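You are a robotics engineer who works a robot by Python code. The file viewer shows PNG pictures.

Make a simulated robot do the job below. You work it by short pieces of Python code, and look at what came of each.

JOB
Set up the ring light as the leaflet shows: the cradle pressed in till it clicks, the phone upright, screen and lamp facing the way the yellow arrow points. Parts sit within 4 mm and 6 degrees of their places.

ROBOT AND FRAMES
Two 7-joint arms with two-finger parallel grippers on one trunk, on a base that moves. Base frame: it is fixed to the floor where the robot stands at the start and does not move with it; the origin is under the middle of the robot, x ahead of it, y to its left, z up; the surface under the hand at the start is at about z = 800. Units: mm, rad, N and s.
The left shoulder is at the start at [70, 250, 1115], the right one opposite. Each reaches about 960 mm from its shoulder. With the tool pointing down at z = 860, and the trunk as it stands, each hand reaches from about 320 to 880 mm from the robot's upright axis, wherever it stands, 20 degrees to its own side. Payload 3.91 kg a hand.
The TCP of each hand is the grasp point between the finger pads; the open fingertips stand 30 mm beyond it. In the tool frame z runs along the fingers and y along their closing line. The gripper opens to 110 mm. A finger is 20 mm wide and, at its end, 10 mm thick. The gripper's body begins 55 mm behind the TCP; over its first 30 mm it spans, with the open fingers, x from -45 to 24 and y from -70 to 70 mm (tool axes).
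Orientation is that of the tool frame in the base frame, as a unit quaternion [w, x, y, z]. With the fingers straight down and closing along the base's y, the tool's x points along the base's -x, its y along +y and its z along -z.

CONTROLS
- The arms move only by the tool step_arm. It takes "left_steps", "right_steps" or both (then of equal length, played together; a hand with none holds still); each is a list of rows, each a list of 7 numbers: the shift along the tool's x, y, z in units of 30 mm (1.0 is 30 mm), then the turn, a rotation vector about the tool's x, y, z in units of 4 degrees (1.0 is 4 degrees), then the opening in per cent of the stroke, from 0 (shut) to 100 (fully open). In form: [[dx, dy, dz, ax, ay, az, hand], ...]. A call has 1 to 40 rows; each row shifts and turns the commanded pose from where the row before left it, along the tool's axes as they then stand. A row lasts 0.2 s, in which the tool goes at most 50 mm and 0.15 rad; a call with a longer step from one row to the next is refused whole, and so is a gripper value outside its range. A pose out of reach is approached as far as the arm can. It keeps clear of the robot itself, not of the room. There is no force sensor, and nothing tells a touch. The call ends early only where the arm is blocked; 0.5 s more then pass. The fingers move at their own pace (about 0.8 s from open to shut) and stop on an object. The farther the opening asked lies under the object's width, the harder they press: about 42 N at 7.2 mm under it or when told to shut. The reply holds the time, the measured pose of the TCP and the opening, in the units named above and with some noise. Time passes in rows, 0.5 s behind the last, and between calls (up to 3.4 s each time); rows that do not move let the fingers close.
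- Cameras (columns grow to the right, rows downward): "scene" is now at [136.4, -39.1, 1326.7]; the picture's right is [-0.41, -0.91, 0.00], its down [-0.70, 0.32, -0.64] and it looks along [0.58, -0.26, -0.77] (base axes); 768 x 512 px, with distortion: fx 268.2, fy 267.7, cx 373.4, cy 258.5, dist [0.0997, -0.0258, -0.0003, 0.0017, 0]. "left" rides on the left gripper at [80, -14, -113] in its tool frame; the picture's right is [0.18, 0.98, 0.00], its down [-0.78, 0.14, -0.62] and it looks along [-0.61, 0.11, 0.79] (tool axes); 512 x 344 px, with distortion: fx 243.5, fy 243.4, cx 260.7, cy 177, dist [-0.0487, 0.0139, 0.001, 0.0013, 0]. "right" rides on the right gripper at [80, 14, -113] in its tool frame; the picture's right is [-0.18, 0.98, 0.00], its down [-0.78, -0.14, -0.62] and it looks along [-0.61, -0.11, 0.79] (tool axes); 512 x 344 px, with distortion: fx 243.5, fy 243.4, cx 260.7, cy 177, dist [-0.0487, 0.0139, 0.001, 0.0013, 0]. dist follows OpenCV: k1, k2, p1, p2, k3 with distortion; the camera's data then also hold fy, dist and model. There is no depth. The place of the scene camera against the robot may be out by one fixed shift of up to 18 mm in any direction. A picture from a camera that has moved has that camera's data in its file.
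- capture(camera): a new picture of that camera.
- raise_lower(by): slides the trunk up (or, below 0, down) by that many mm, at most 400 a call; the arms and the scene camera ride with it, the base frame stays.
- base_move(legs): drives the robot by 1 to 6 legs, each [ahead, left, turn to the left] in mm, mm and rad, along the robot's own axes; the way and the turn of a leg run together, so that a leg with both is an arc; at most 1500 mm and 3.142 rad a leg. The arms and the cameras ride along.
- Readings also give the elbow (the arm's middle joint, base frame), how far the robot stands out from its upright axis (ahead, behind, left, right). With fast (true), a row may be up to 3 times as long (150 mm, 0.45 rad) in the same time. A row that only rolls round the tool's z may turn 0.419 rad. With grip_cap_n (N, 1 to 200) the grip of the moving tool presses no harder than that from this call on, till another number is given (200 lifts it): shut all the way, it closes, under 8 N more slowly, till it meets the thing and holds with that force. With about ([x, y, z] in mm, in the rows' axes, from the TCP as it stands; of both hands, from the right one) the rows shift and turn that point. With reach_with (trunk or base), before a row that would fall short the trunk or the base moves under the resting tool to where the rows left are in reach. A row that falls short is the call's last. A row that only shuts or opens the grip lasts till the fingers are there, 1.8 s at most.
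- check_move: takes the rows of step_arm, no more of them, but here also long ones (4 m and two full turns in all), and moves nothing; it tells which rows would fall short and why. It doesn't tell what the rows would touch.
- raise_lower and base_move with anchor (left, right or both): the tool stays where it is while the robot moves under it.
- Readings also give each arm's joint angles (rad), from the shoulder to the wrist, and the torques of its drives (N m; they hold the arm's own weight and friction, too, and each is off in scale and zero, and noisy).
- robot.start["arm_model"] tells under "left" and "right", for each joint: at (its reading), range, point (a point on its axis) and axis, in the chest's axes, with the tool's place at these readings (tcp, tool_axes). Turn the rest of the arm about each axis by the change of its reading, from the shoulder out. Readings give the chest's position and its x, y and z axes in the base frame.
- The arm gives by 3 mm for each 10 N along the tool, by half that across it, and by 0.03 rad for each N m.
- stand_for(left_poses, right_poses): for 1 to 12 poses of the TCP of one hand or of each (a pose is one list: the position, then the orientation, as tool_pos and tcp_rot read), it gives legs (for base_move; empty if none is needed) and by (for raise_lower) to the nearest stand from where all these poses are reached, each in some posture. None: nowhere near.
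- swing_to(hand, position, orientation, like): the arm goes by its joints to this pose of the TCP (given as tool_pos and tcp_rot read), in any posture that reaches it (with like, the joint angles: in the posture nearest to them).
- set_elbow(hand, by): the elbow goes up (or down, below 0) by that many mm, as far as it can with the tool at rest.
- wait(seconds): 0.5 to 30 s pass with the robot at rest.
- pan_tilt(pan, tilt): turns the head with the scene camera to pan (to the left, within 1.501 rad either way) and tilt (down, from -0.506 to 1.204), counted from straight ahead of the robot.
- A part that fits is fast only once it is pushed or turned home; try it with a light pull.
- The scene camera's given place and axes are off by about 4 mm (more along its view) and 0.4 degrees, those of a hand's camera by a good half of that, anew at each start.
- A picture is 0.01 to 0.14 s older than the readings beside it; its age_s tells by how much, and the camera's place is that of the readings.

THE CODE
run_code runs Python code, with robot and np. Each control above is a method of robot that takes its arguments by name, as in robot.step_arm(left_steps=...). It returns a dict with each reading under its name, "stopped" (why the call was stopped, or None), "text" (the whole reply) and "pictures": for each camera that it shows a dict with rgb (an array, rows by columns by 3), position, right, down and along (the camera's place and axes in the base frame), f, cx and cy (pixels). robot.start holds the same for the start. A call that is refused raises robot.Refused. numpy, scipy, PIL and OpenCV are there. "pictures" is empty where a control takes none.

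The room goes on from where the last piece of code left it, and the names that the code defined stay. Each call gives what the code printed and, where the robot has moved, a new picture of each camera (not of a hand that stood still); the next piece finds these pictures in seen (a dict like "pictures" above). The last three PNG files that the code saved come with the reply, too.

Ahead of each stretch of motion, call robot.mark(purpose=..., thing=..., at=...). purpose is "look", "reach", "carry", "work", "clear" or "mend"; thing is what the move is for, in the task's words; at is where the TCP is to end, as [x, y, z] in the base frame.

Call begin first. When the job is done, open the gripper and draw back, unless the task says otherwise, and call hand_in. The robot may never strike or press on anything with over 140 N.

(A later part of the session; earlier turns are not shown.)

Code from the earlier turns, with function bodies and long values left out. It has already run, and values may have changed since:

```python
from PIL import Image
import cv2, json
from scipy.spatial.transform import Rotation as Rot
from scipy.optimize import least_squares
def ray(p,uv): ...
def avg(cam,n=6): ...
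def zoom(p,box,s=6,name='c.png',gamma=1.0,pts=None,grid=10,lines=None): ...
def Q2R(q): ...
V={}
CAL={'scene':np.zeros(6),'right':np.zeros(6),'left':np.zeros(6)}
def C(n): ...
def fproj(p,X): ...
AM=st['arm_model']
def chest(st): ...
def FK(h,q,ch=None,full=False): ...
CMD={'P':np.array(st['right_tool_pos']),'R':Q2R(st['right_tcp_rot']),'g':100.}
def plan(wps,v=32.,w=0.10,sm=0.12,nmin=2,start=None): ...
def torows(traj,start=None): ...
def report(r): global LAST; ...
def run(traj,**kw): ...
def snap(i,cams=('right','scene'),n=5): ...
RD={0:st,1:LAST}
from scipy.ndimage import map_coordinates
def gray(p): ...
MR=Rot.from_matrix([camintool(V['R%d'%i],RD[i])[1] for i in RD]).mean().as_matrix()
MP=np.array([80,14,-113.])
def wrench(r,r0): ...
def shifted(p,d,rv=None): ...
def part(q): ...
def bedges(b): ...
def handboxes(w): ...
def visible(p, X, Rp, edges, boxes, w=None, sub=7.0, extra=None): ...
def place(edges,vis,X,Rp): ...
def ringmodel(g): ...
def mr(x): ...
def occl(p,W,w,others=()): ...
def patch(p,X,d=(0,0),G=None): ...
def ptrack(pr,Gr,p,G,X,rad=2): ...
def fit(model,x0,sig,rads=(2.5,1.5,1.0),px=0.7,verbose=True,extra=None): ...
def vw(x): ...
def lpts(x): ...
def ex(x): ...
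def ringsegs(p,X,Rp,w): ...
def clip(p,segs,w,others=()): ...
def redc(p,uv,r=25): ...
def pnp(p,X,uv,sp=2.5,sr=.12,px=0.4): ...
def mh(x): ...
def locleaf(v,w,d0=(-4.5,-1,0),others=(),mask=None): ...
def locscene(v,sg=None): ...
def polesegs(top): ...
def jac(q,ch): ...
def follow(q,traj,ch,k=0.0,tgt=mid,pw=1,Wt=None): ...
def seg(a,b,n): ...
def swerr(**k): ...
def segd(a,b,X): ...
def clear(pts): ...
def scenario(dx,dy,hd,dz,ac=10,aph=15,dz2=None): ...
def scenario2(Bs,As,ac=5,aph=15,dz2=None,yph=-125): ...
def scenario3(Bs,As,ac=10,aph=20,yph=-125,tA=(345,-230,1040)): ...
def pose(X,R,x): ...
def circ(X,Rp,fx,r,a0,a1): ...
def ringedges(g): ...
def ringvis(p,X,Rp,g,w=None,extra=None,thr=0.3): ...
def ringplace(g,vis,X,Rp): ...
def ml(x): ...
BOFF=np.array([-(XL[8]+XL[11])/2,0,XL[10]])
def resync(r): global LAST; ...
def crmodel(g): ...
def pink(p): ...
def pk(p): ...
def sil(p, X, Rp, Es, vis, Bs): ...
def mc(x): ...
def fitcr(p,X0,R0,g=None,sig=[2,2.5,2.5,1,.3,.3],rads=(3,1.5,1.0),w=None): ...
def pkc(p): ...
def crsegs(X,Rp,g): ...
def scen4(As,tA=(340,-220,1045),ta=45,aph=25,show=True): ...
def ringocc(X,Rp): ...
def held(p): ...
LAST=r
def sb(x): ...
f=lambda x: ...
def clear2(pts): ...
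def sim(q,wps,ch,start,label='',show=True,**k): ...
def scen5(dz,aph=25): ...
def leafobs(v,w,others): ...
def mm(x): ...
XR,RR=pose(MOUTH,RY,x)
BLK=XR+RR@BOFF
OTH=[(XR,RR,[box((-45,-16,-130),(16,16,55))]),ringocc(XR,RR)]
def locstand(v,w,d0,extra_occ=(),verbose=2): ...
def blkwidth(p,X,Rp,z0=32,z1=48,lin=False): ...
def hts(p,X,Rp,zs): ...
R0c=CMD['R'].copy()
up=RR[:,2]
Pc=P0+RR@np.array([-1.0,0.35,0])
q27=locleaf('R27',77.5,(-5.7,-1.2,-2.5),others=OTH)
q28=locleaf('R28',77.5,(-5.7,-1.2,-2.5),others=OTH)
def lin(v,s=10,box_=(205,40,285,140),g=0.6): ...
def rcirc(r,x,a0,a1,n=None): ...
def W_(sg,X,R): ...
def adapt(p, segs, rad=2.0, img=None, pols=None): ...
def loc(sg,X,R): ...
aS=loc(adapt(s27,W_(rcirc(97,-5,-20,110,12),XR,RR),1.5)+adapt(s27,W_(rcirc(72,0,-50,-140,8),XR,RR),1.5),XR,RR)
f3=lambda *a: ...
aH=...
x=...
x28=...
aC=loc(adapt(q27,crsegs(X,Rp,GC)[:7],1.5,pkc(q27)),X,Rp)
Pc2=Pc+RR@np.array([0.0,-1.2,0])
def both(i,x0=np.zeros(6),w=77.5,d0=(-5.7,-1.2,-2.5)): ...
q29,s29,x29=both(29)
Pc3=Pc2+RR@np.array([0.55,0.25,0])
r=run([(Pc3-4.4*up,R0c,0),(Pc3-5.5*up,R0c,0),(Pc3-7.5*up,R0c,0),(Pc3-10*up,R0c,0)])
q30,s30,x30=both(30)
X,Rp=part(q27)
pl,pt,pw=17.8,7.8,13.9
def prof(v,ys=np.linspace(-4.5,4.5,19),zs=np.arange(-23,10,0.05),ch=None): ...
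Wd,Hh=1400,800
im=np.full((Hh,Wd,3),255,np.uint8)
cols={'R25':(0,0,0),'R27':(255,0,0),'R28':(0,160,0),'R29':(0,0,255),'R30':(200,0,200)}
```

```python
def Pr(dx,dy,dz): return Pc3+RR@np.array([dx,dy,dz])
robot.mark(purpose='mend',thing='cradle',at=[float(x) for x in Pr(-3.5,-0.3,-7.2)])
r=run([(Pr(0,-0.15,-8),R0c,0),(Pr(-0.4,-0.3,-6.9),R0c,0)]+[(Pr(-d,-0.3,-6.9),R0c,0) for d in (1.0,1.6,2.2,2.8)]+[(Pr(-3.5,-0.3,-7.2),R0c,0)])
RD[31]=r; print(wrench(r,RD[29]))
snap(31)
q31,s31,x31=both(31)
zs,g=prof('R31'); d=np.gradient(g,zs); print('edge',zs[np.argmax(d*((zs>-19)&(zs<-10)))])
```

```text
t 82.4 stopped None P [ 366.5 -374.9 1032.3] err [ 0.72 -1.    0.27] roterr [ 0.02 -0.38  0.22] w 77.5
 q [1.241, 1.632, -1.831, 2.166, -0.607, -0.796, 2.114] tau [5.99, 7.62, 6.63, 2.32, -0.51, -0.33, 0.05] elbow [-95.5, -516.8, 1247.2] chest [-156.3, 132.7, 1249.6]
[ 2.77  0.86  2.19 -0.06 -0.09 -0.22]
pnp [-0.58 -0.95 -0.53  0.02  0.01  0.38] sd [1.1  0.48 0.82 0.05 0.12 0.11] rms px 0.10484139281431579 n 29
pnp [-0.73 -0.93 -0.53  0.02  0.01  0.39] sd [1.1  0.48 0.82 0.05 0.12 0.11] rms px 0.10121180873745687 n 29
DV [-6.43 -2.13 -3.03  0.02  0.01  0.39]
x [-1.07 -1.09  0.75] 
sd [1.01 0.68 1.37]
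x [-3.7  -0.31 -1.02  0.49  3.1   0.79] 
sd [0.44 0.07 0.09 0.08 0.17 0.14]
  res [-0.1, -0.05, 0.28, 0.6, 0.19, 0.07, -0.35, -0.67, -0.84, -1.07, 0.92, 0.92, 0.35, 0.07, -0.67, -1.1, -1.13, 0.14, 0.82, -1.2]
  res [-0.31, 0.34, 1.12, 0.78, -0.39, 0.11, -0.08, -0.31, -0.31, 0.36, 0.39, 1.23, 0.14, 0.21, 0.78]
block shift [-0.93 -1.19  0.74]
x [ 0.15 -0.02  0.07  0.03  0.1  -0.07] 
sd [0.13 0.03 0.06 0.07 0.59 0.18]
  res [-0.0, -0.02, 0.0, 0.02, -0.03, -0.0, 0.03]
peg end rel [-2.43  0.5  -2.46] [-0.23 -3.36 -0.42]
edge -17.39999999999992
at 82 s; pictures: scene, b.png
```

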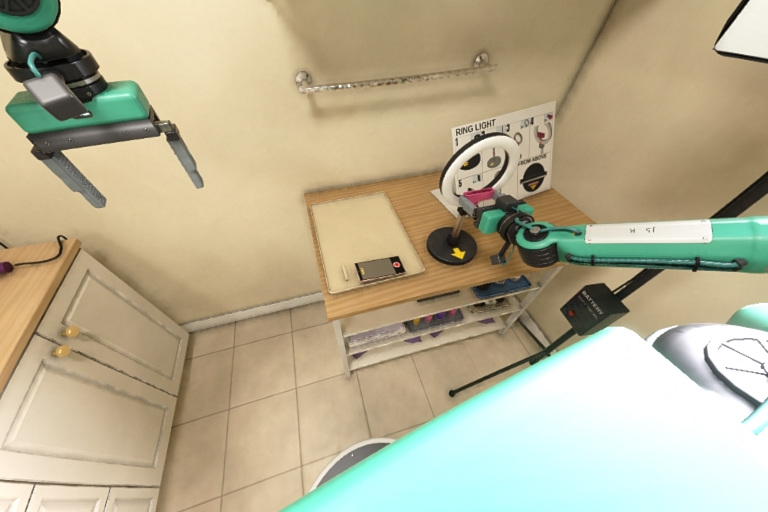

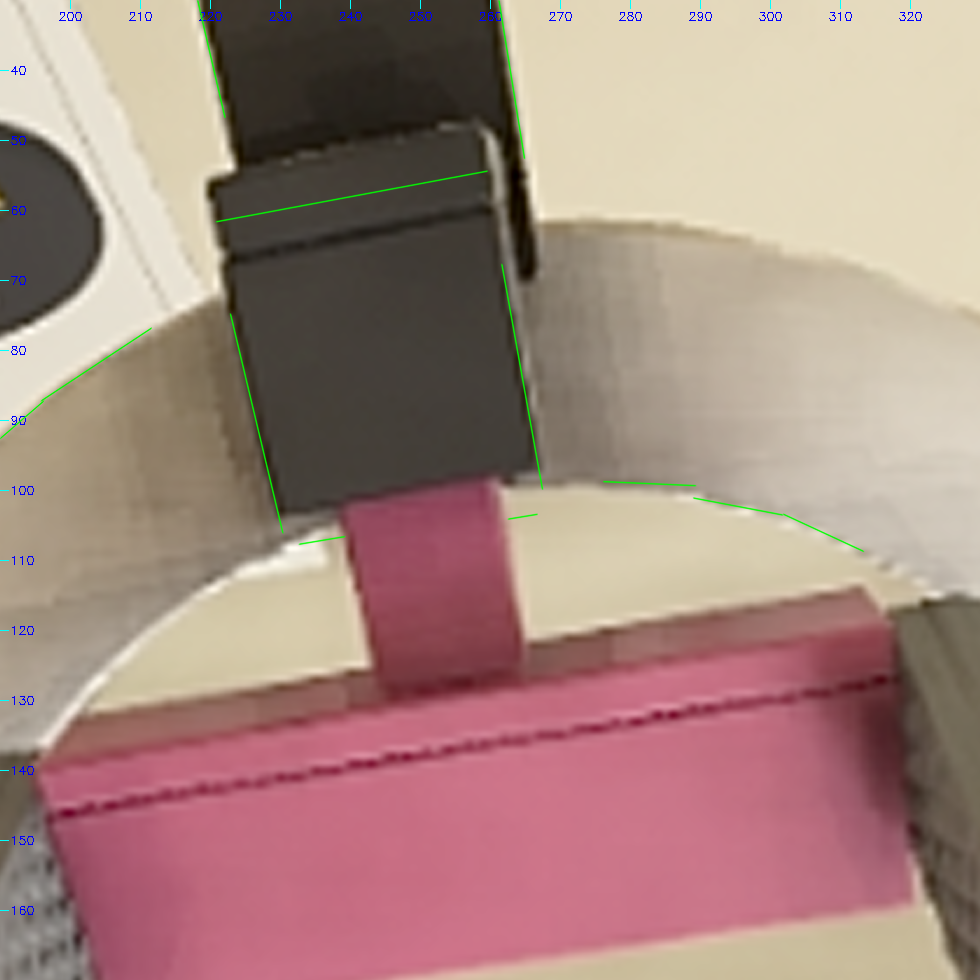

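```python
def blkshift(v,ref='R27',x0=(0,0)):
    # affine-free template match of the block's front (seam, bottom edge, sides)
    G0=gray(V[ref]); G=gray(V[v])
    Q=np.array([XR+RR@[-41.97,y,z] for y in np.linspace(-12,10.3,45) for z in np.linspace(23.2,40,36)])
    u=fproj(q27,Q); t=map_coordinates(G0,[u[:,1],u[:,0]],order=3); c=u.mean(0)
    t=np.minimum(t,70)
    def res(z):
        A=(1+z[2])*np.array([[np.cos(z[3]),-np.sin(z[3])],[np.sin(z[3]),np.cos(z[3])]]); w=(u-c)@A.T+c+z[:2]
        return np.minimum(map_coordinates(G,[w[:,1],w[:,0]],order=3),70)*z[4]-t
    best=min((np.sum(res([a,b,0,0,1])**2),a,b) for a in np.arange(-4,6) for b in np.arange(-2,48))
    s=least_squares(res,[best[1],best[2],0,0,1],x_scale=[1,1,.01,.01,.1],loss='soft_l1',f_scale=3)
    return s.x
for v in ['R28','R29','R30','R31']: print(v,np.round(blkshift(v),3).tolist())
x31=fit(lambda x:[(s31,W_(aS,*pose(XR,RR,x))),(q31,W_(aH,*pose(XR,RR,x)))],np.array([-1.5,-.3,-.2,.3,-.8,0.3]),[3,3,0.5,2,2,2],rads=(1.5,1.2,1),px=.5,verbose=2)
for q,x in ((q27,x*0),(q28,x28),(q29,x29),(q30,x30),(q31,x31)):
    X_,R_=pose(XR,RR,x); B_=X_+R_@BOFF; X,Rp=part(q)
    print('block',RR.T@(B_-BLK),'peg',RR.T@(X+Rp@[0,0,-17.8]-BLK),'rel',R_.T@(X+Rp@[0,0,-17.8]-B_))
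ims=[]
for v in ('S29','S30','S31'):
    p=V[v]; s=10;x0,y0,x1,y1=448,175,500,245
    M=np.array([[s,0,-x0*s],[0,s,-y0*s]],float)
    ims.append(cv2.warpAffine((255*(p['rgb']/255.)**.7).astype(np.uint8),M,((x1-x0)*s,(y1-y0)*s),flags=cv2.INTER_CUBIC))
Image.fromarray(np.hstack(ims)).save('f.png')
```

```text
R28 [-0.398, 11.012, -0.029, 0.006, 0.986]
R29 [2.415, 9.074, -0.026, 0.001, 0.98]
R30 [0.649, 10.504, -0.056, 0.017, 0.936]
R31 [1.289, 9.879, -0.026, 0.018, 0.946]
x [-1.81 -0.48 -0.29  0.38 -2.03  0.41] 
sd [0.35 0.06 0.08 0.07 0.12 0.11]
  res [-0.32, -0.24, -0.12, -0.08, -0.14, -0.05, -0.11, -0.1, -0.1, -0.06, -0.09, 0.2, 0.28, 0.71, 0.36, 0.41, 0.07, 0.08, 0.04, -0.09]
  res [-0.06, -0.01, -0.14, -0.16, 0.17, 0.02, 0.02, -0.01, 0.03, 0.12, 0.13, 1.24, -0.09, -0.28, 0.47]
block [0. 0. 0.] peg [ 0.3  -0.13  5.13] rel [ 0.3  -0.13  5.13]
block [-1.94  0.73 -1.6 ] peg [-2.67  1.96 -1.64] rel [-0.72  1.24 -0.01]
block [ 0.04  0.26 -0.5 ] peg [-1.71 -0.24  0.45] rel [-1.75 -0.5   0.95]
block [-1.42  0.42 -1.2 ] peg [-1.46  0.76 -1.54] rel [-0.05  0.34 -0.34]
block [-3.57 -1.07 -1.52] peg [-3.61 -0.7  -1.66] rel [-0.04  0.36 -0.14]
at 82 s; pictures: f.png
```

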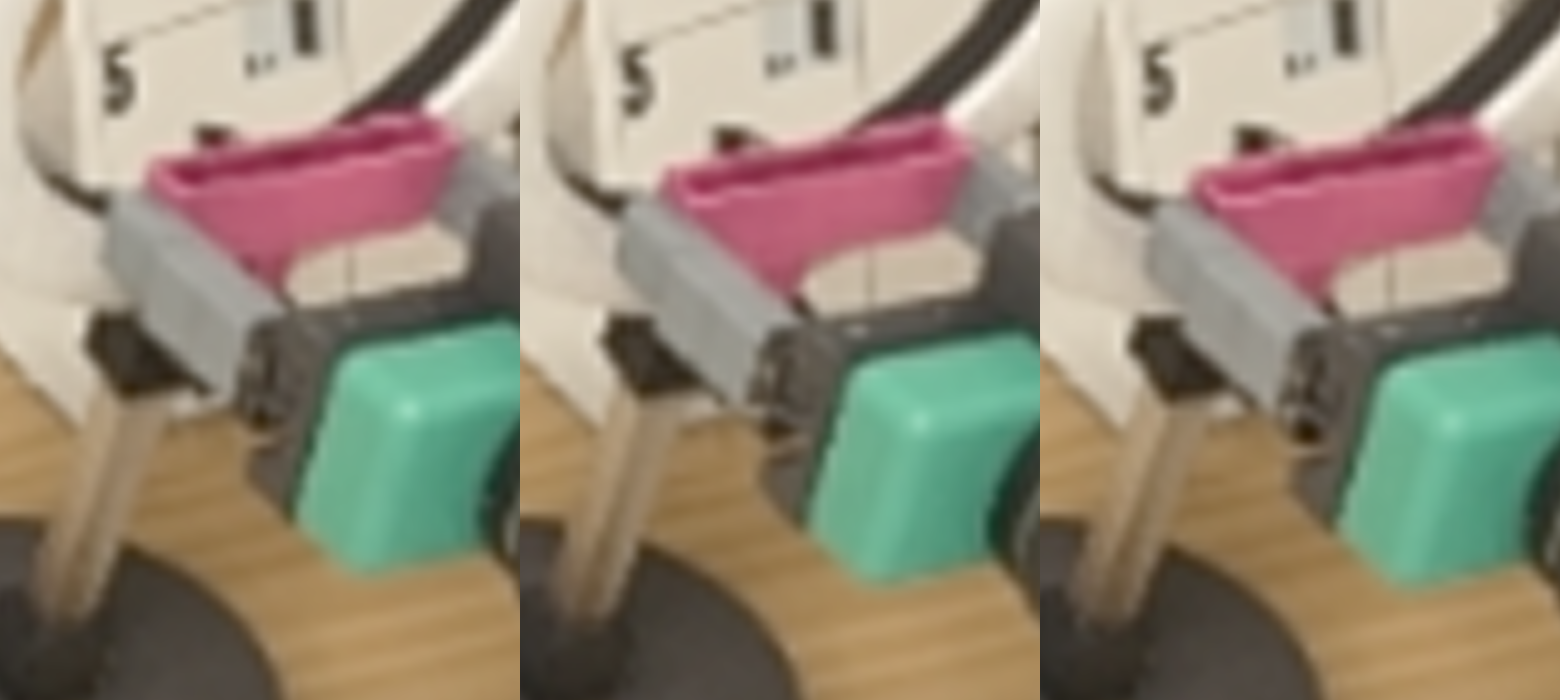

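```python
print({k:v for k,v in LAST.items() if k.startswith('left')})
print(CAL, MP, MR)
pl_=avg('left',2); Image.fromarray(pl_['rgb']).resize((1024,688)).save('g.png'); print({k:v for k,v in pl_.items() if k!='rgb'})
```

```text
{'left_tool_pos': [422.1, 260.8, 1241.0], 'left_tcp_rot': [0.0, -0.001, 1.0, 0.002], 'left_width': 110.1, 'left_joint angles': [1.843, 0.553, -1.471, 1.641, 1.824, -1.792, 1.129], 'left_joint torques': [27.84, -2.96, 7.77, -1.69, 0.09, 0.28, 0.03], 'left_elbow': [248.3, 579.0, 1348.3]}
{'scene': array([-6.45, -3.43, -7.25, -0.  , -0.  ,  0.  ]), 'right': array([ 1.53, -0.02, -0.04, -0.  ,  0.  , -0.  ]), 'left': array([ 1.03, -0.43,  2.67, -0.  , -0.  ,  0.  ])} [  80.   14. -113.] [[-0.18 -0.78 -0.61]
 [ 0.98 -0.14 -0.11]
 [-0.   -0.62  0.79]]
{'position': array([ 341.9,  245.4, 1353.7]), 'right': array([-0.18,  0.98,  0.  ]), 'down': array([0.78, 0.14, 0.61]), 'along': array([ 0.6 ,  0.11, -0.79]), 'f': 243.5, 'cx': 260.7, 'cy': 177.0, 'fy': 243.4, 'dist': array([-0.05,  0.01,  0.  ,  0.  ,  0.  ]), 'model': 'radial', 'age_s': 0.044}
at 82 s; pictures: g.png
```

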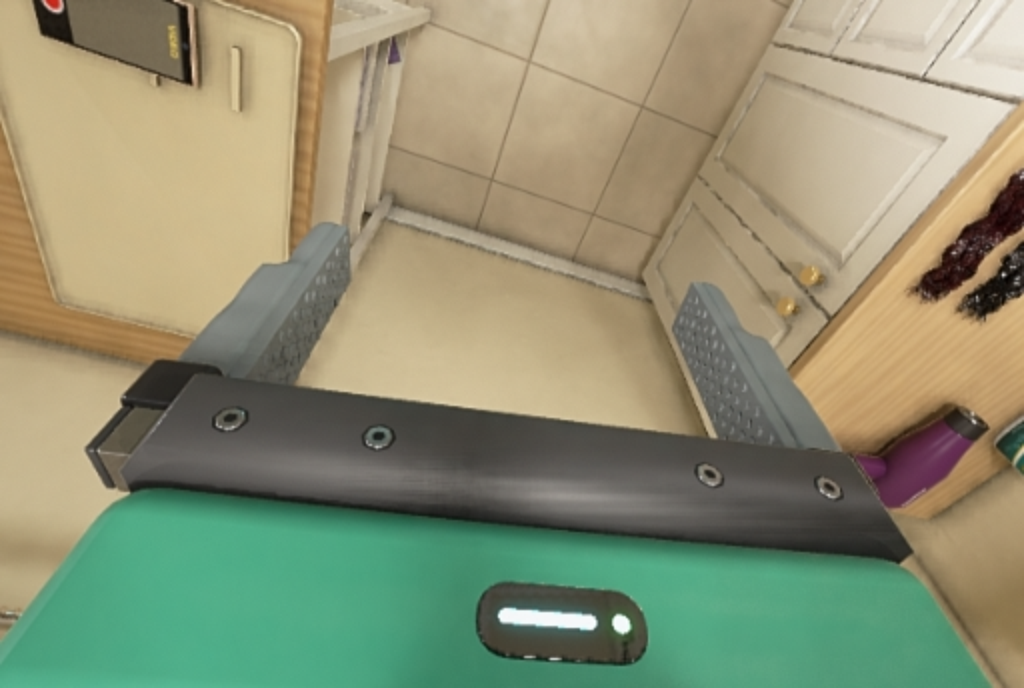

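```python
LP0=np.array(LAST['left_tool_pos']); LR0=Q2R(LAST['left_tcp_rot'])
LMP=np.array([80,-14,-113.]); LMR=LR0.T@np.array([pl_['right'],pl_['down'],pl_['along']]).T
def lcam(P,R):
    q=dict(pl_); q['position']=P+R@LMP; q['right'],q['down'],q['along']=(R@LMR).T; return q
def lookpose(Cc,tgt,uv,Rn):
    d=(tgt-Cc)/np.linalg.norm(tgt-Cc); r_=ray(lcam(np.zeros(3),Rn),uv).reshape(3); r_=r_/np.linalg.norm(r_)
    ax=np.cross(r_,d); R=Rot.from_rotvec(ax/np.linalg.norm(ax)*np.arccos(r_@d)).as_matrix()@Rn
    return Cc-R@LMP,R
def ljac(q,ch):
    P,R,pts,ax=FK('left',q,ch,True); return P,R,pts,np.vstack([np.cross(ax,P-pts).T/1000,ax.T])
lrng=np.array(AM['left']['range'])
def lfollow(q,traj,ch):
    q=np.array(q,float); out=[]
    for P,R,*_ in traj:
        for it in range(4):
            p,r_,pts,J=ljac(q,ch); e=np.r_[(P-p)/1000,Rot.from_matrix(R@r_.T).as_rotvec()]
            q=np.clip(q+J.T@np.linalg.solve(J@J.T+1e-5*np.eye(6),e),lrng[:,0],lrng[:,1])
        p,r_,pts,J=ljac(q,ch); out.append((q.copy(),pts,np.linalg.norm(P-p)))
    return out
LC={'P':LP0.copy(),'R':LR0.copy(),'g':100.}
print(lrng.tolist())
for d,h,uv in [(350,60,(70,90)),(350,60,(110,70)),(400,80,(70,90)),(350,60,(240,70))]:
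    Cc=BLK+RR@[-15,d,0]+[0,0,h]
    P,R=lookpose(Cc,BLK+[0,0,10],uv,LR0)
    tj=plan([(P,R)],start=LC,v=35,w=0.1); o=lfollow(LAST['left_joint angles'],tj,chest(LAST))
    print(d,h,uv,'P',P,'z',R[:,2],'ang',np.degrees(Rot.from_matrix(R@LR0.T).magnitude()).round(),'n',len(tj),'\n   q',o[-1][0],'elbow',o[-1][1][3].round(),'wrist',o[-1][1][5].round(),'err',max(c for a,b,c in o))
    print('   tips',(P+R@[0,65,30]).round(),(P+R@[0,-65,30]).round())
    print('  ',robot.check_move(left_steps=torows(tj,LC))['text'][:300])
```

```text
[[-1.15192, 2.96706], [-0.40143, 2.56563], [-2.56563, 2.56563], [0.03491, 2.51327], [-2.86234, 2.86234], [-2.00713, 2.00713], [-3.00197, 3.00197]]
350 60 (70, 90) P [ 476.08 -128.7   973.43] z [-0.31 -0.62 -0.72] ang 52.0 n 16 
   q [ 1.28 -0.31 -1.33  0.53  1.89 -1.27  0.18] elbow [ 271.  246. 1146.] wrist [ 535.  -11. 1110.] err 1.519252879351761e-07
   tips [ 489. -106.  907.] [ 444. -188.  997.]
   every row is in reach
350 60 (110, 70) P [ 476.81 -136.66  983.38] z [-0.31 -0.72 -0.62] ang 57.0 n 16 
   q [ 1.24 -0.28 -1.26  0.57  1.95 -1.22  0.19] elbow [ 270.  256. 1133.] wrist [ 536.    0. 1101.] err 1.0515933999356693e-07
   tips [ 485. -122.  914.] [ 450. -195. 1016.]
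   every row is in reach
400 80 (70, 90) P [483.55 -76.6  990.74] z [-0.32 -0.6  -0.74] ang 51.0 n 15 
   q [ 1.3  -0.15 -1.34  0.73  1.9  -1.31  0.27] elbow [ 288.  304. 1148.] wrist [ 544.   37. 1131.] err 1.224044947380528e-08
   tips [496. -52. 925.] [ 452. -137. 1013.]
   every row is in reach
350 60 (240, 70) P [ 470.42 -160.78 1029.31] z [-0.36 -0.91 -0.21] ang 81.0 n 17 
   q [ 1.14 -0.3  -1.03  0.53  2.17 -1.21 -0.02] elbow [ 256.  249. 1102.] wrist [ 539.   12. 1069.] err 2.2727015904919138e-07
   tips [ 467. -176.  960.] [ 452. -200. 1087.]
   every row is in reach
at 82 s; pictures: scene
```

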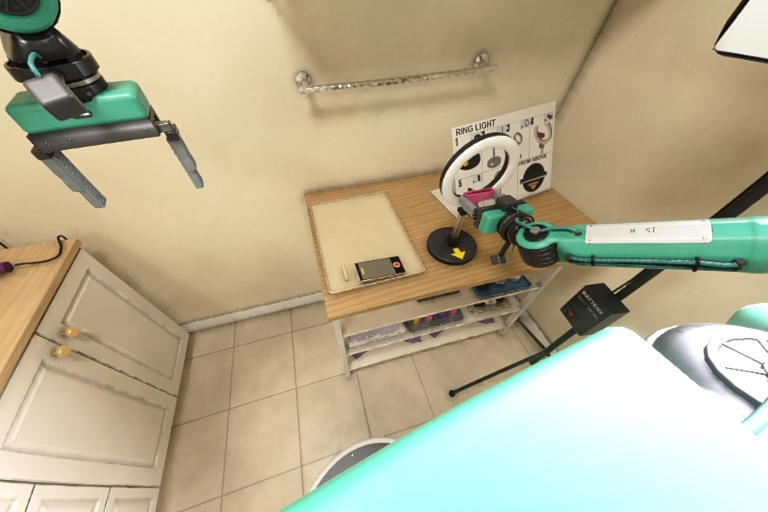

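```python
Cc=BLK+RR@[-15,380,0]+[0,0,72]
LP1,LR1=lookpose(Cc,BLK+[0,0,10],(80,90),LR0)
tjL=plan([(LP1,LR1)],start=LC,v=35,w=0.1); n=len(tjL)
tjR=[(Pr(-2.5,-0.3,-4.5),R0c,0),(Pr(-1,-0.3,-2.5),R0c,0),(Pr(0.3,-0.3,-2.2),R0c,0)]+[(Pr(0.5,-0.3,-2.2),R0c,0)]*(n-5)+[(Pr(0.5,-0.3,-2.8),R0c,0),(Pr(0.5,-0.3,-3.4),R0c,0)]
print(LP1,n)
robot.mark(purpose='look',thing='cradle',at=[float(x) for x in LP1])
r=robot.step_arm(left_steps=torows(tjL,LC),right_steps=torows(tjR))
CMD['P'],CMD['R'],CMD['g']=tjR[-1]; LC['P'],LC['R']=LP1.copy(),LR1.copy(); report(r); RD[32]=r
print({k:v for k,v in r.items() if k.startswith('left')}, wrench(r,RD[29]))
snap(32,('right','scene','left'),6)
l=C('L32'); u=fproj(l,BLK)[0]; print(u)
zoom(l,(int(u[0])-35,int(u[1])-35,int(u[0])+35,int(u[1])+35),14,'h.png',0.8)
```

```text
[479.45 -99.77 985.82] 15
t 86.6 stopped None P [ 369.2 -373.7 1035.2] err [-0.52  0.93 -0.62] roterr [ 0.06 -0.06  0.39] w 77.5
 q [1.244, 1.632, -1.819, 2.169, -0.581, -0.791, 2.091] tau [7.94, 6.99, 8.44, 2.33, -0.8, -0.54, 0.02] elbow [-95.5, -516.8, 1247.2] chest [-156.1, 131.2, 1247.9]
{'left_tool_pos': [479.4, -100.3, 986.0], 'left_tcp_rot': [-0.088, 0.224, 0.898, -0.368], 'left_width': 110.1, 'left_joint angles': [1.278, -0.188, -1.316, 0.712, 1.894, -1.283, 0.255], 'left_joint torques': [29.75, -5.78, 4.53, 4.82, 0.5, 0.36, 0.07], 'left_elbow': [285.6, 291.9, 1141.7], "left joints allow a turn about the tool's z of": [3.142, -2.793]} [-0.45  0.31 -0.9  -0.04 -0.35 -0.04]
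[87.55 87.31]
at 87 s; pictures: scene, left, h.png
```

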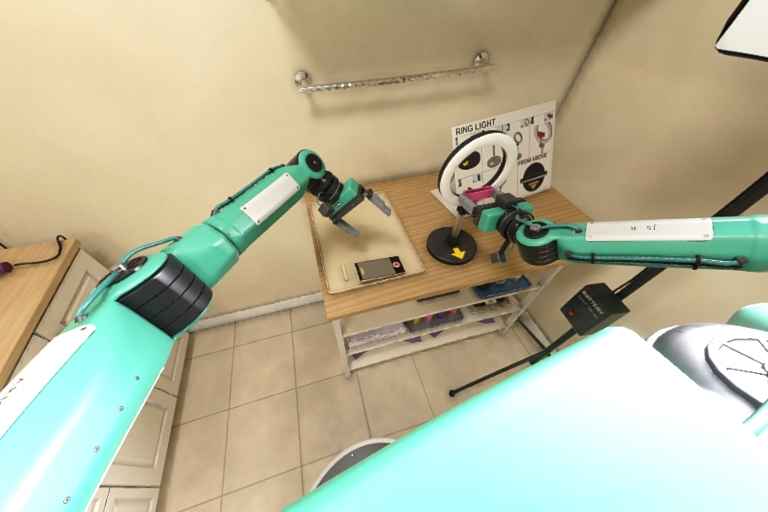

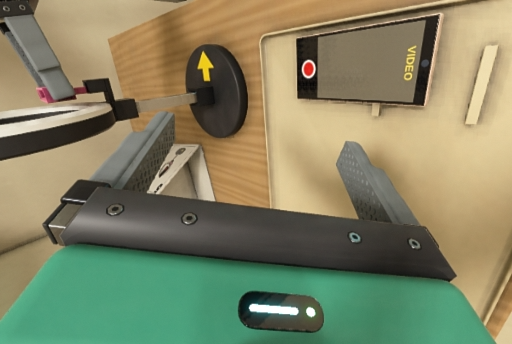

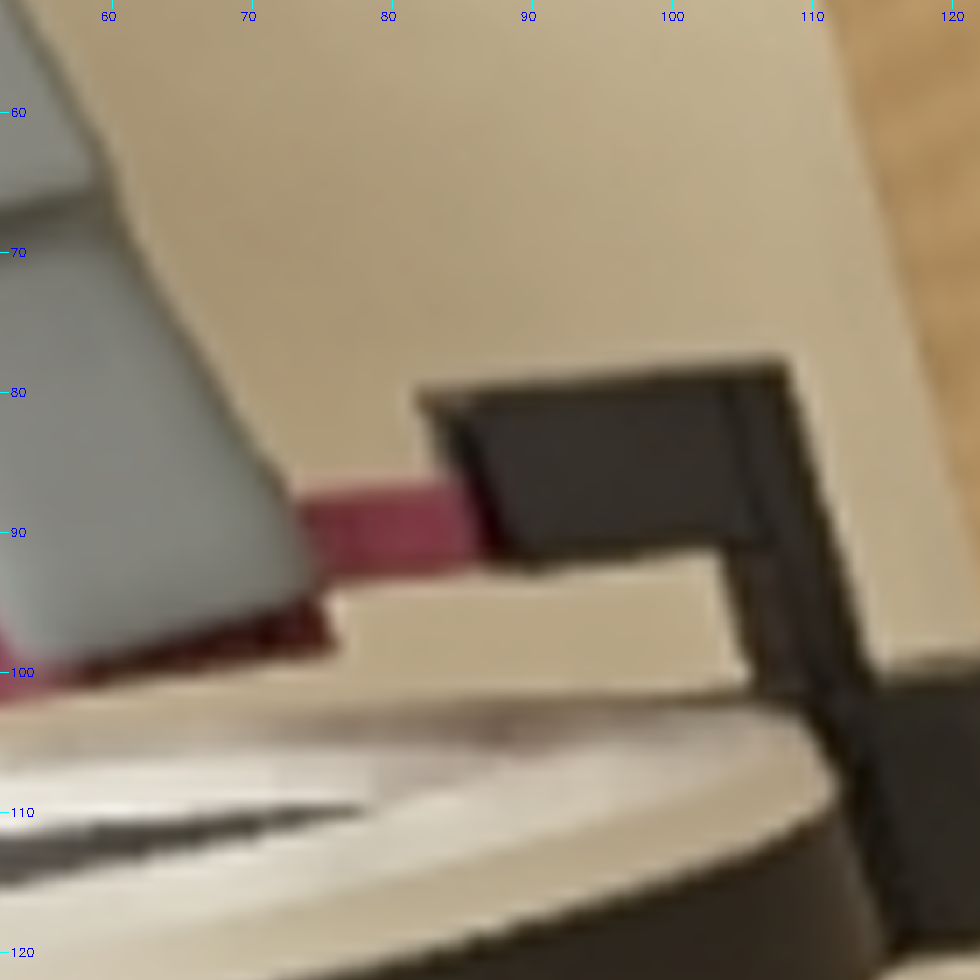

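```python
q32,s32,x32=both(32)
X_,R_=pose(XR,RR,x32); B_=X_+R_@BOFF
l=C('L32')
sb_=[(f3(-41.97,10.78,26),f3(-41.97,10.78,49)),(f3(-25.64,-10.78,35),f3(-25.64,-10.78,50)),(f3(-41.97,10.78,24.34),f3(-14,10.78,24.34)),(f3(-12.96,10,2),f3(-12.96,10,23))]
d=fit(lambda x:[(shifted(l,x[:3]),W_(sb_,X_,R_))],np.zeros(3),[4]*3,rads=(3,2,1),verbose=2)
l2=shifted(l,d)
X,Rp=part(q32)
sp_=[(f3(-3.9,6.95,-16.5),f3(-3.9,6.95,-7)),(f3(3.9,0,-16.5),f3(3.9,0,-7))]
xp=fit(lambda x:[(l2,W_(sp_,X+Rp@[x[0],0,0],Rp))],np.array([3.5]),[3],rads=(2,1),verbose=2)
print('peg end rel',R_.T@(X+Rp@[xp[0],0,-17.8]-B_), 'cam rel',R_.T@(l2['position']-B_))
zoom(l2,(52,52,122,122),14,'h.png',0.8,lines=[fproj(l2,list(s_)) for s_ in W_(sb_,X_,R_)+W_(sp_,X+Rp@[xp[0],0,0],Rp)])
# profiles across, in ring frame
G=gray(l2); xs=np.arange(-14,14,.05)
for nm,zz in (('block',np.linspace(-13,-5,9)),('peg',np.linspace(6,11,6))):
    Q=np.array([[B_+R_@[x,0,z] for z in zz] for x in xs]); u=fproj(l2,Q.reshape(-1,3)); g=map_coordinates(G,[u[:,1],u[:,0]],order=3).reshape(len(xs),-1).mean(1); dd=np.gradient(g,xs)
    a,b=xs[np.argmin(dd)],xs[np.argmax(dd)]; print(nm,round(a,2),round(b,2),'centre',round((a+b)/2,2),'width',round(b-a,2))
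```

```text
pnp [-0.84  0.93  0.72  0.04  0.03  0.29] sd [1.06 0.46 0.81 0.05 0.12 0.1 ] rms px 0.07273954045953508 n 29
pnp [-0.95  0.96  0.73  0.04  0.03  0.3 ] sd [1.07 0.46 0.81 0.05 0.12 0.1 ] rms px 0.07394644407077762 n 29
DV [-6.65 -0.24 -1.77  0.04  0.03  0.3 ]
x [-1.22 -0.89  1.02] 
sd [1.04 0.7  1.42]
x [ 0.21  0.27 -0.57 -0.31 -0.16  0.51] 
sd [0.37 0.06 0.08 0.07 0.13 0.11]
  res [-0.7, -0.74, -0.52, -0.35, -0.25, -0.19, -0.15, -0.12, -0.05, 0.11, 0.08, 0.33, 0.68, 0.49, 0.39, 0.27, 0.2, 0.18, 0.21, -0.61]
  res [-0.15, 0.03, -0.72, 0.2, 0.19, -0.03, 0.07, 0.19, 0.23, 0.2, -0.61, 0.15, 0.07, -0.01, 0.77]
block shift [ 0.07  0.24 -0.66]
x [ 0.09 -0.01  0.04  0.02  0.02 -0.03] 
sd [0.13 0.03 0.07 0.07 0.58 0.18]
  res [0.0, -0.02, 0.0, 0.03, -0.03, -0.01, 0.03]
peg end rel [-0.77 -0.52  1.65] [ 0.58  0.07 -0.19]
x [ 0.9  -0.47 -2.83] 
sd [0.42 3.1  0.88]
  res [-0.09, 0.32, -0.01, -0.15]
x [3.85] 
sd [0.3]
  res [-0.13, 0.15]
peg end rel [ 2.99 -0.53  1.6 ] cam rel [-11.53 379.9   71.35]
block -8.2 8.05 centre -0.07 width 16.25
peg -0.9 7.0 centre 3.05 width 7.9
at 87 s; pictures: b.png, h.png
```

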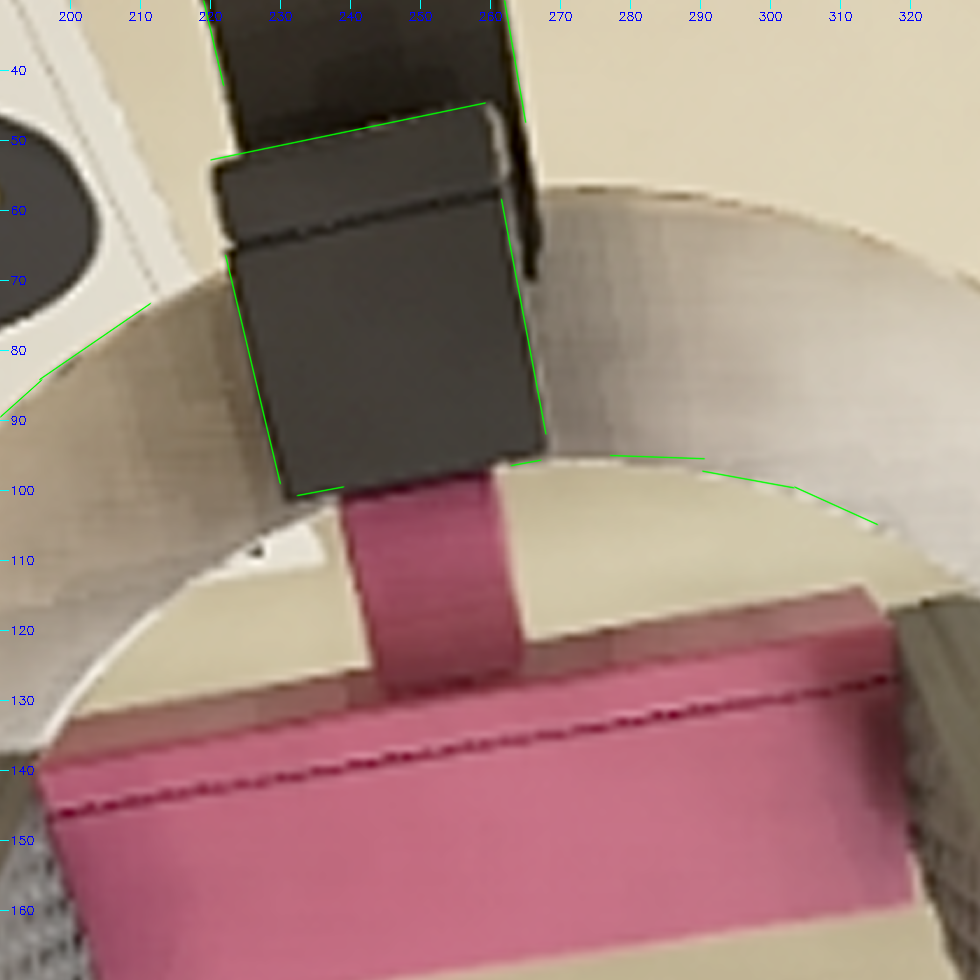

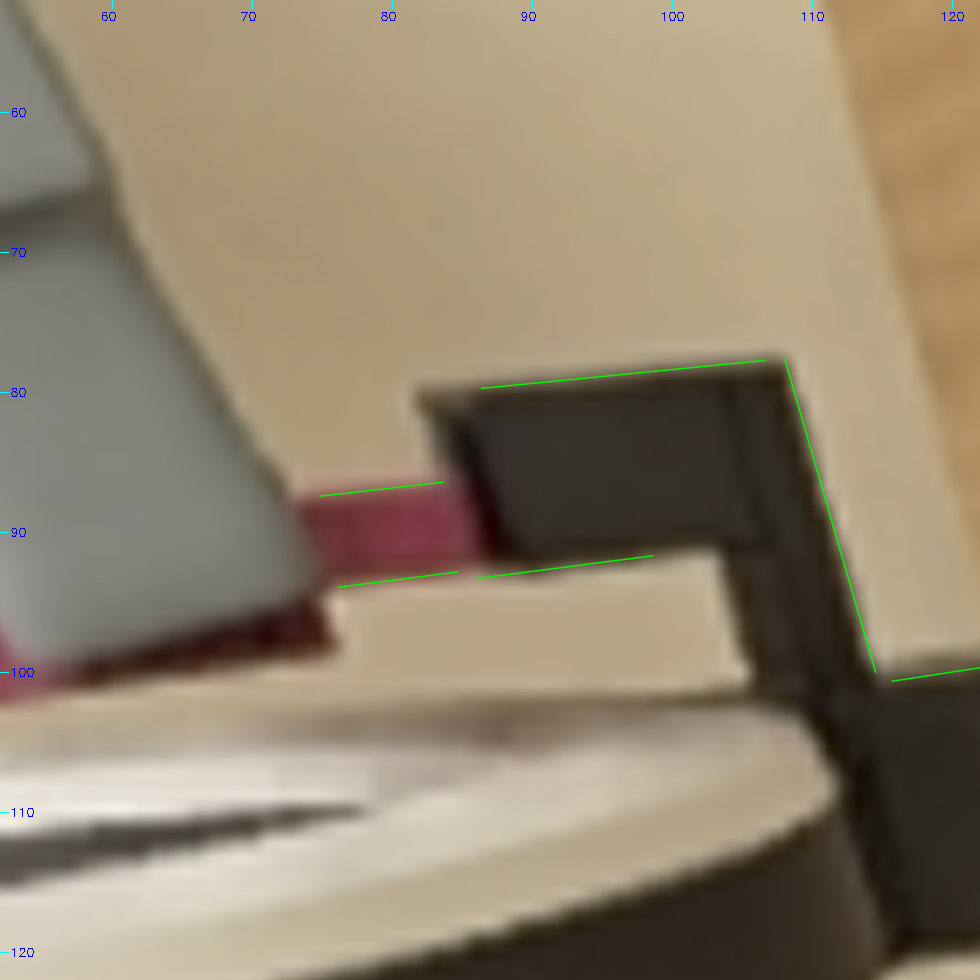

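```python
def side(i,X_,R_,zp=np.linspace(6,11,6),d0=None,name='h.png'):
    l=C('L%d'%i); B_=X_+R_@BOFF
    d=fit(lambda x:[(shifted(l,x[:3]),W_(sb_,X_,R_))],np.zeros(3) if d0 is None else d0,[4]*3,rads=(3,2,1)); l2=shifted(l,d)
    G=gray(l2); xs=np.arange(-14,14,.05)
    for nm,zz in (('block',np.linspace(-13,-5,9)),('peg',zp)):
        Q=np.array([[B_+R_@[x,0,z] for z in zz] for x in xs]); u=fproj(l2,Q.reshape(-1,3)); g=map_coordinates(G,[u[:,1],u[:,0]],order=3).reshape(len(xs),-1).mean(1); dd=np.gradient(g,xs)
        a,b=xs[np.argmin(dd)],xs[np.argmax(dd)]; print(nm,round(a,2),round(b,2),'centre',round((a+b)/2,2),'width',round(b-a,2))
    zoom(l2,(42,47,132,127),11,name,0.8); return l2,d
robot.mark(purpose='carry',thing='cradle',at=[float(x) for x in Pr(-2.8,0.1,-23)])
r=run([(Pr(-1.0,-0.1,-3.2),R0c,0),(Pr(-2.5,0.1,-3.2),R0c,0),(Pr(-2.8,0.1,-3.9),R0c,0)])
RD[33]=r; print(wrench(r,RD[32]))
snap(33,('right','scene','left'),6)
q33,s33,x33=both(33); l33,dl=side(33,*pose(XR,RR,x33),d0=d)
```

```text
t 87.6 stopped None P [ 367.2 -373.2 1035.1] err [ 0.67  0.47 -0.23] roterr [ 0.06 -0.06  0.39] w 77.5
 q [1.241, 1.637, -1.82, 2.178, -0.586, -0.796, 2.093] tau [7.58, 7.66, 8.32, 2.18, -0.88, -0.62, 0.03] elbow [-98.6, -515.7, 1245.9] chest [-156.1, 131.2, 1247.9]
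[ 1.64  1.03  0.26 -0.    0.23 -0.23]
pnp [-0.3   0.26 -0.41  0.04  0.01  0.33] sd [1.09 0.47 0.82 0.05 0.12 0.1 ] rms px 0.12253183118590896 n 29
pnp [-0.48  0.29 -0.4   0.04  0.01  0.34] sd [1.09 0.47 0.82 0.05 0.12 0.1 ] rms px 0.1189050689997925 n 29
DV [-6.18 -0.91 -2.9   0.04  0.01  0.34]
x [-1.18 -0.89  1.02] 
sd [1.04 0.7  1.41]
x [ 0.29  0.06 -0.52 -0.4  -0.23  0.63] 
sd [0.4  0.07 0.09 0.08 0.14 0.12]
  res [-0.7, -0.75, -0.58, -0.43, -0.35, -0.27, -0.26, -0.23, -0.16, -0.01, -0.05, 0.24, 0.52, 0.46, 0.39, 0.37, 0.3, 0.18, 0.21, 0.69]
  res [-0.18, 0.06, -0.88, 0.26, 0.27, -0.07, 0.1, 0.03, 0.08, -0.07, 0.48, 0.75, 0.16, 0.86, 0.47]
block shift [ 0.09  0.03 -0.66]
x [ 0.09 -0.02  0.04  0.03  0.06 -0.03] 
sd [0.13 0.03 0.07 0.07 0.58 0.18]
  res [-0.01, -0.02, 0.0, -0.01, -0.0, 0.04, -0.01]
peg end rel [-4.23  0.23  1.23] [ 0.66  0.18 -0.25]
x [ 1.22  0.06 -2.86] 
sd [0.44 3.13 0.88]
block -8.1 8.1 centre 0.0 width 16.2
peg -3.6 3.9 centre 0.15 width 7.5
at 88 s; pictures: scene, right, b.png, h.png
```

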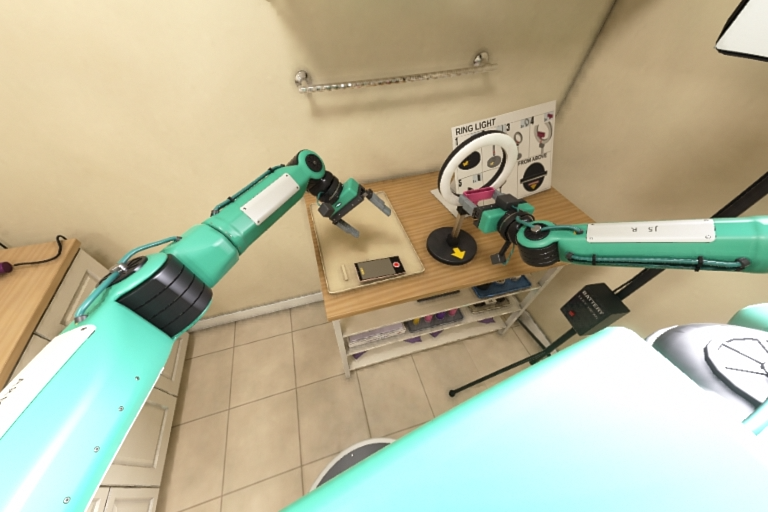

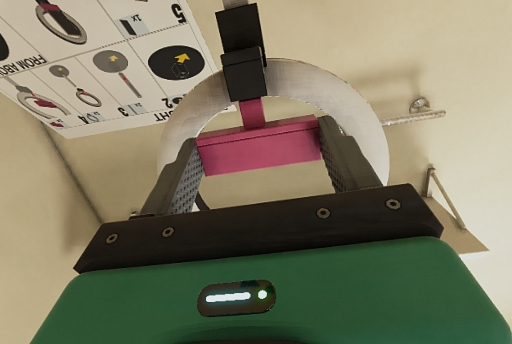

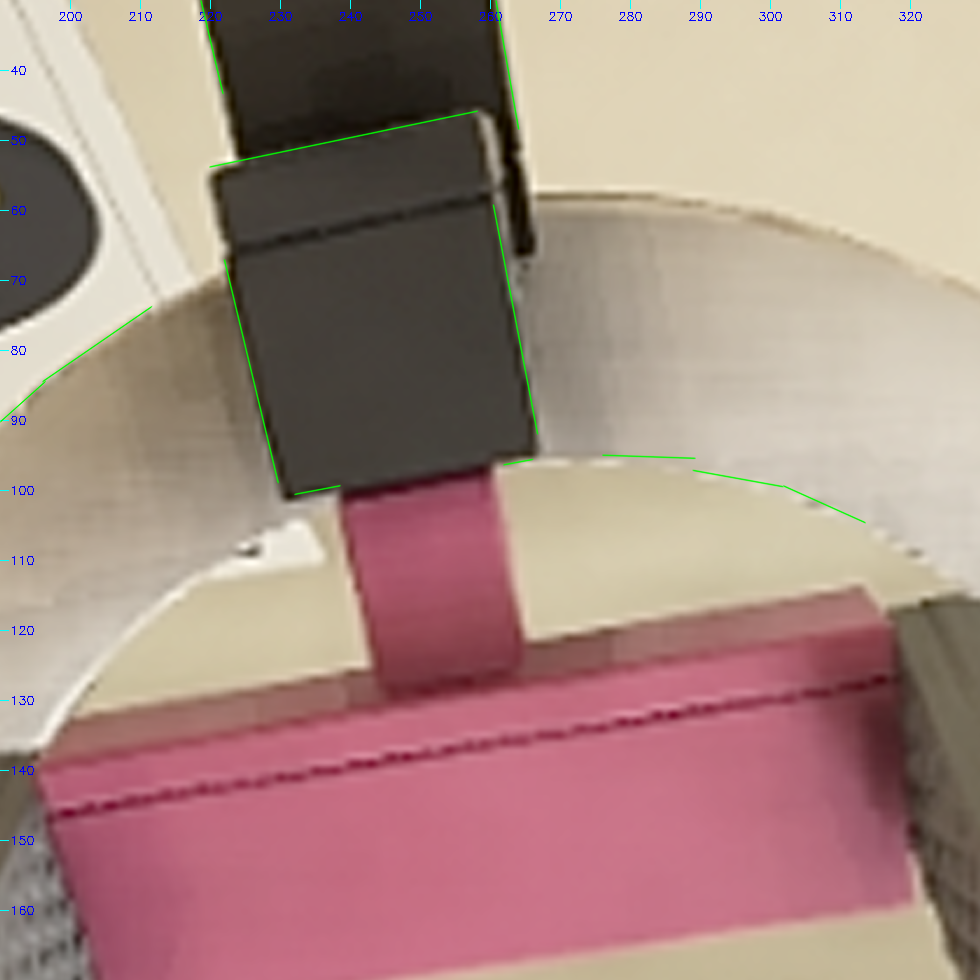

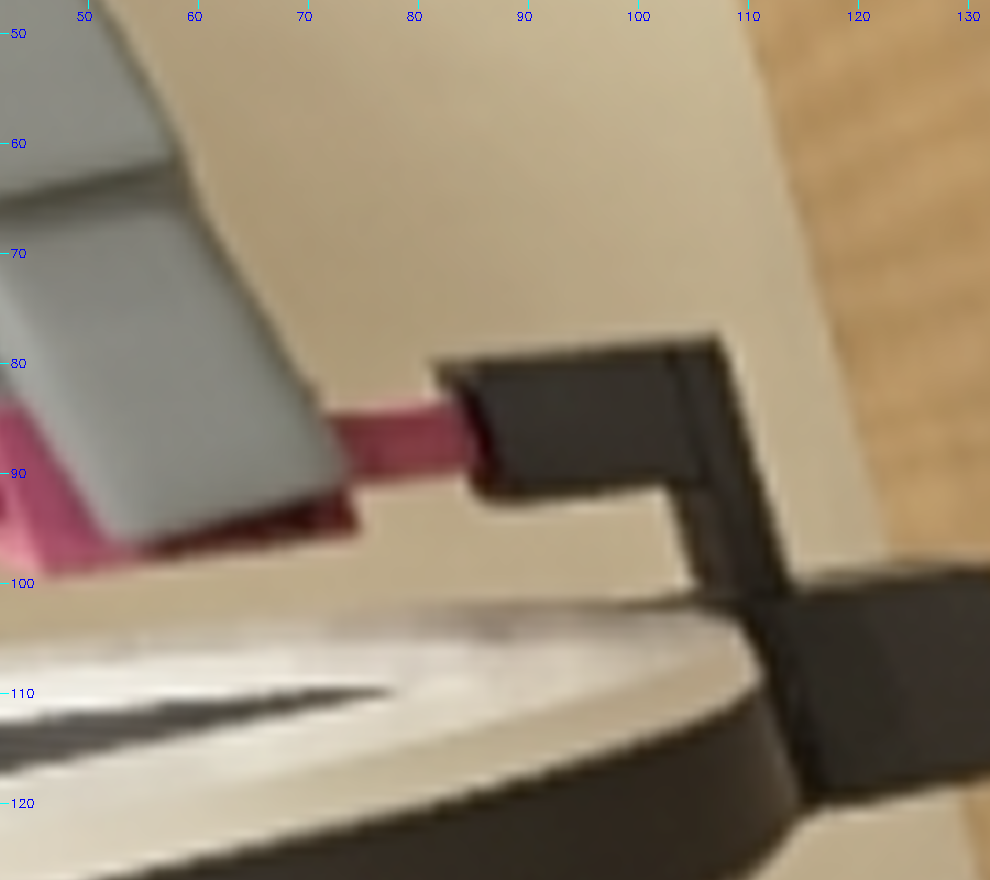

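```python
r=run([(Pr(-2.8,-0.1,-5.0),R0c,0),(Pr(-2.8,-0.2,-7.0),R0c,0),(Pr(-2.8,-0.2,-10.0),R0c,0),(Pr(-2.8,-0.2,-14),R0c,0)])
RD[34]=r; print(wrench(r,RD[33]))
snap(34,('right','scene','left'),4)
zoom(V['L34'],(42,47,132,127),11,'h.png',0.8); zoom(V['R34'],(190,40,330,180),7,'b.png',0.7)
```

```text
t 88.8 stopped None P [ 366.  -373.4 1022.6] err [-0.49  0.42 -2.63] roterr [ 0.06 -0.06  0.39] w 77.5
 q [1.227, 1.621, -1.833, 2.162, -0.62, -0.808, 2.122] tau [8.69, 7.92, 8.62, 2.11, -0.73, -0.51, 0.02] elbow [-91.3, -518.3, 1242.2] chest [-156.0, 131.2, 1247.9]
[-0.85  0.74 -2.69 -0.15 -0.74 -0.1 ]
at 89 s; pictures: scene, right, h.png, b.png
```

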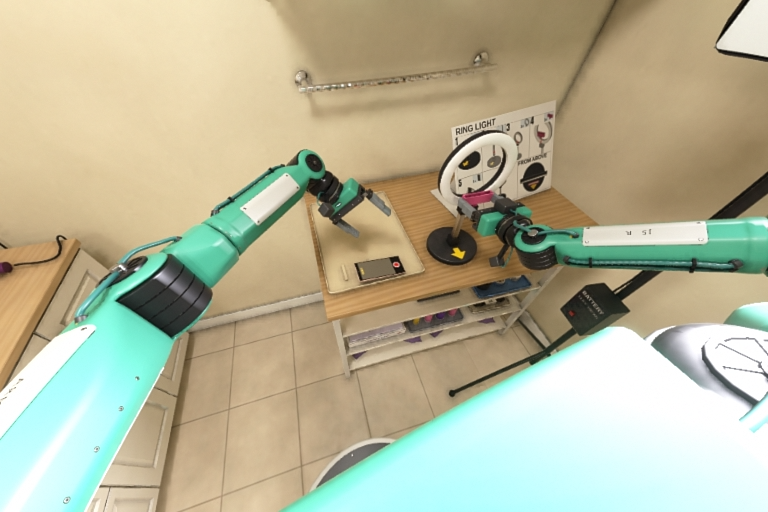

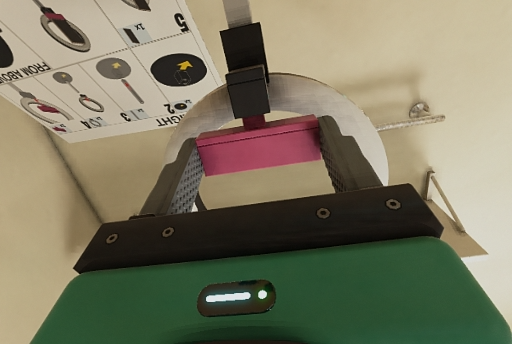

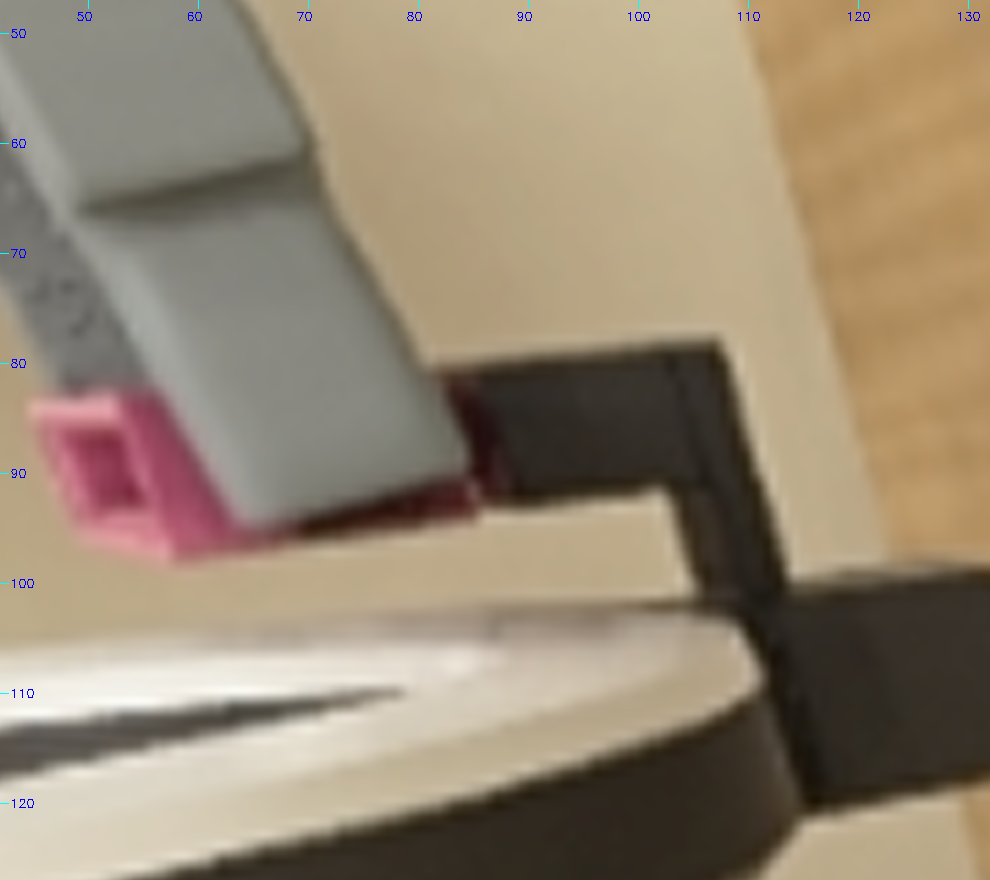

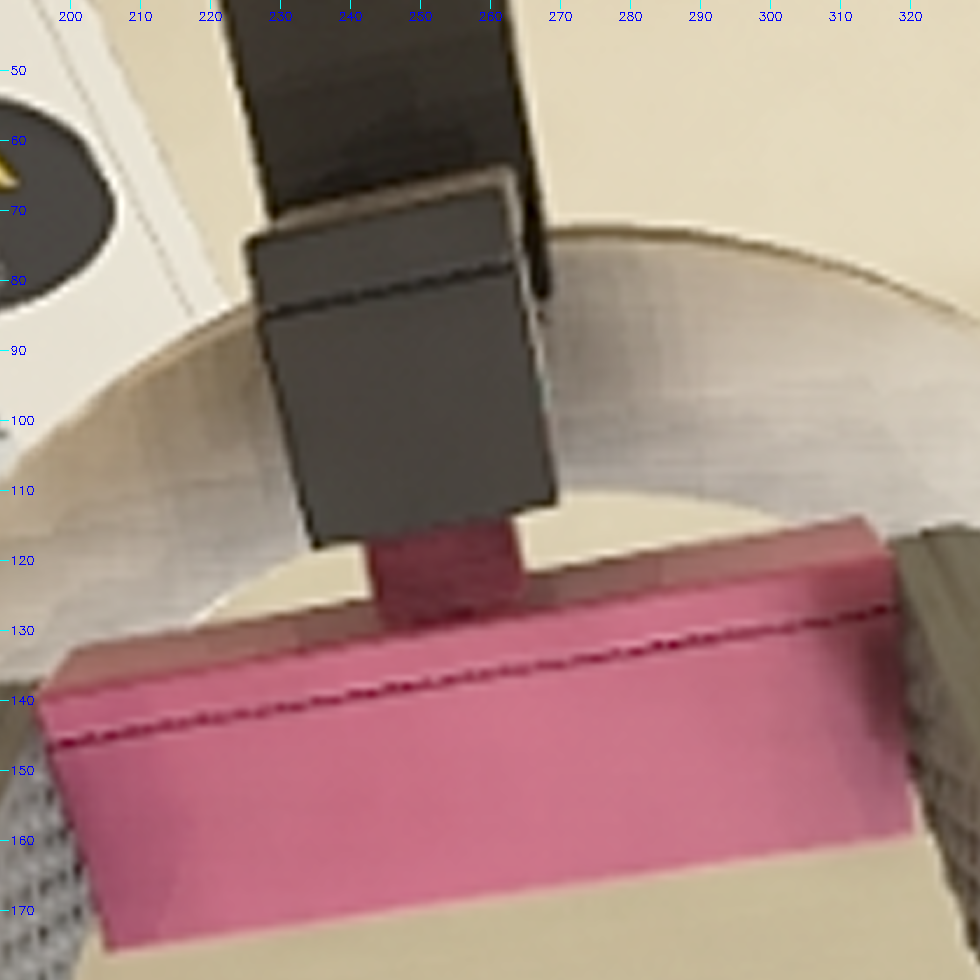

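```python
robot.mark(purpose='work',thing='cradle',at=[float(x) for x in Pr(-2.8,-0.2,-23)])
r=run([(Pr(-2.8,-0.2,-z),R0c,0) for z in (16.5,19.5,22,24,26,28,29.5)])
RD[35]=r; print(wrench(r,RD[34]))
snap(35,('right','scene','left'),4)
zoom(V['L35'],(42,47,132,127),11,'h.png',0.8); zoom(V['R35'],(190,40,330,180),7,'b.png',0.7)
```

```text
t 90.4 stopped None P [ 365.8 -373.  1014.7] err [-0.71  0.6   4.97] roterr [-0.31 -1.25 -0.  ] w 77.5
 q [1.203, 1.597, -1.85, 2.14, -0.684, -0.841, 2.176] tau [1.85, 6.47, 2.05, 0.99, 0.73, 1.04, 0.1] elbow [-84.1, -516.0, 1241.8] chest [-156.7, 132.9, 1249.4]
[ 0.7   0.05 15.37  0.01  0.52 -0.24]
at 90 s; pictures: scene, right, h.png, b.png
```

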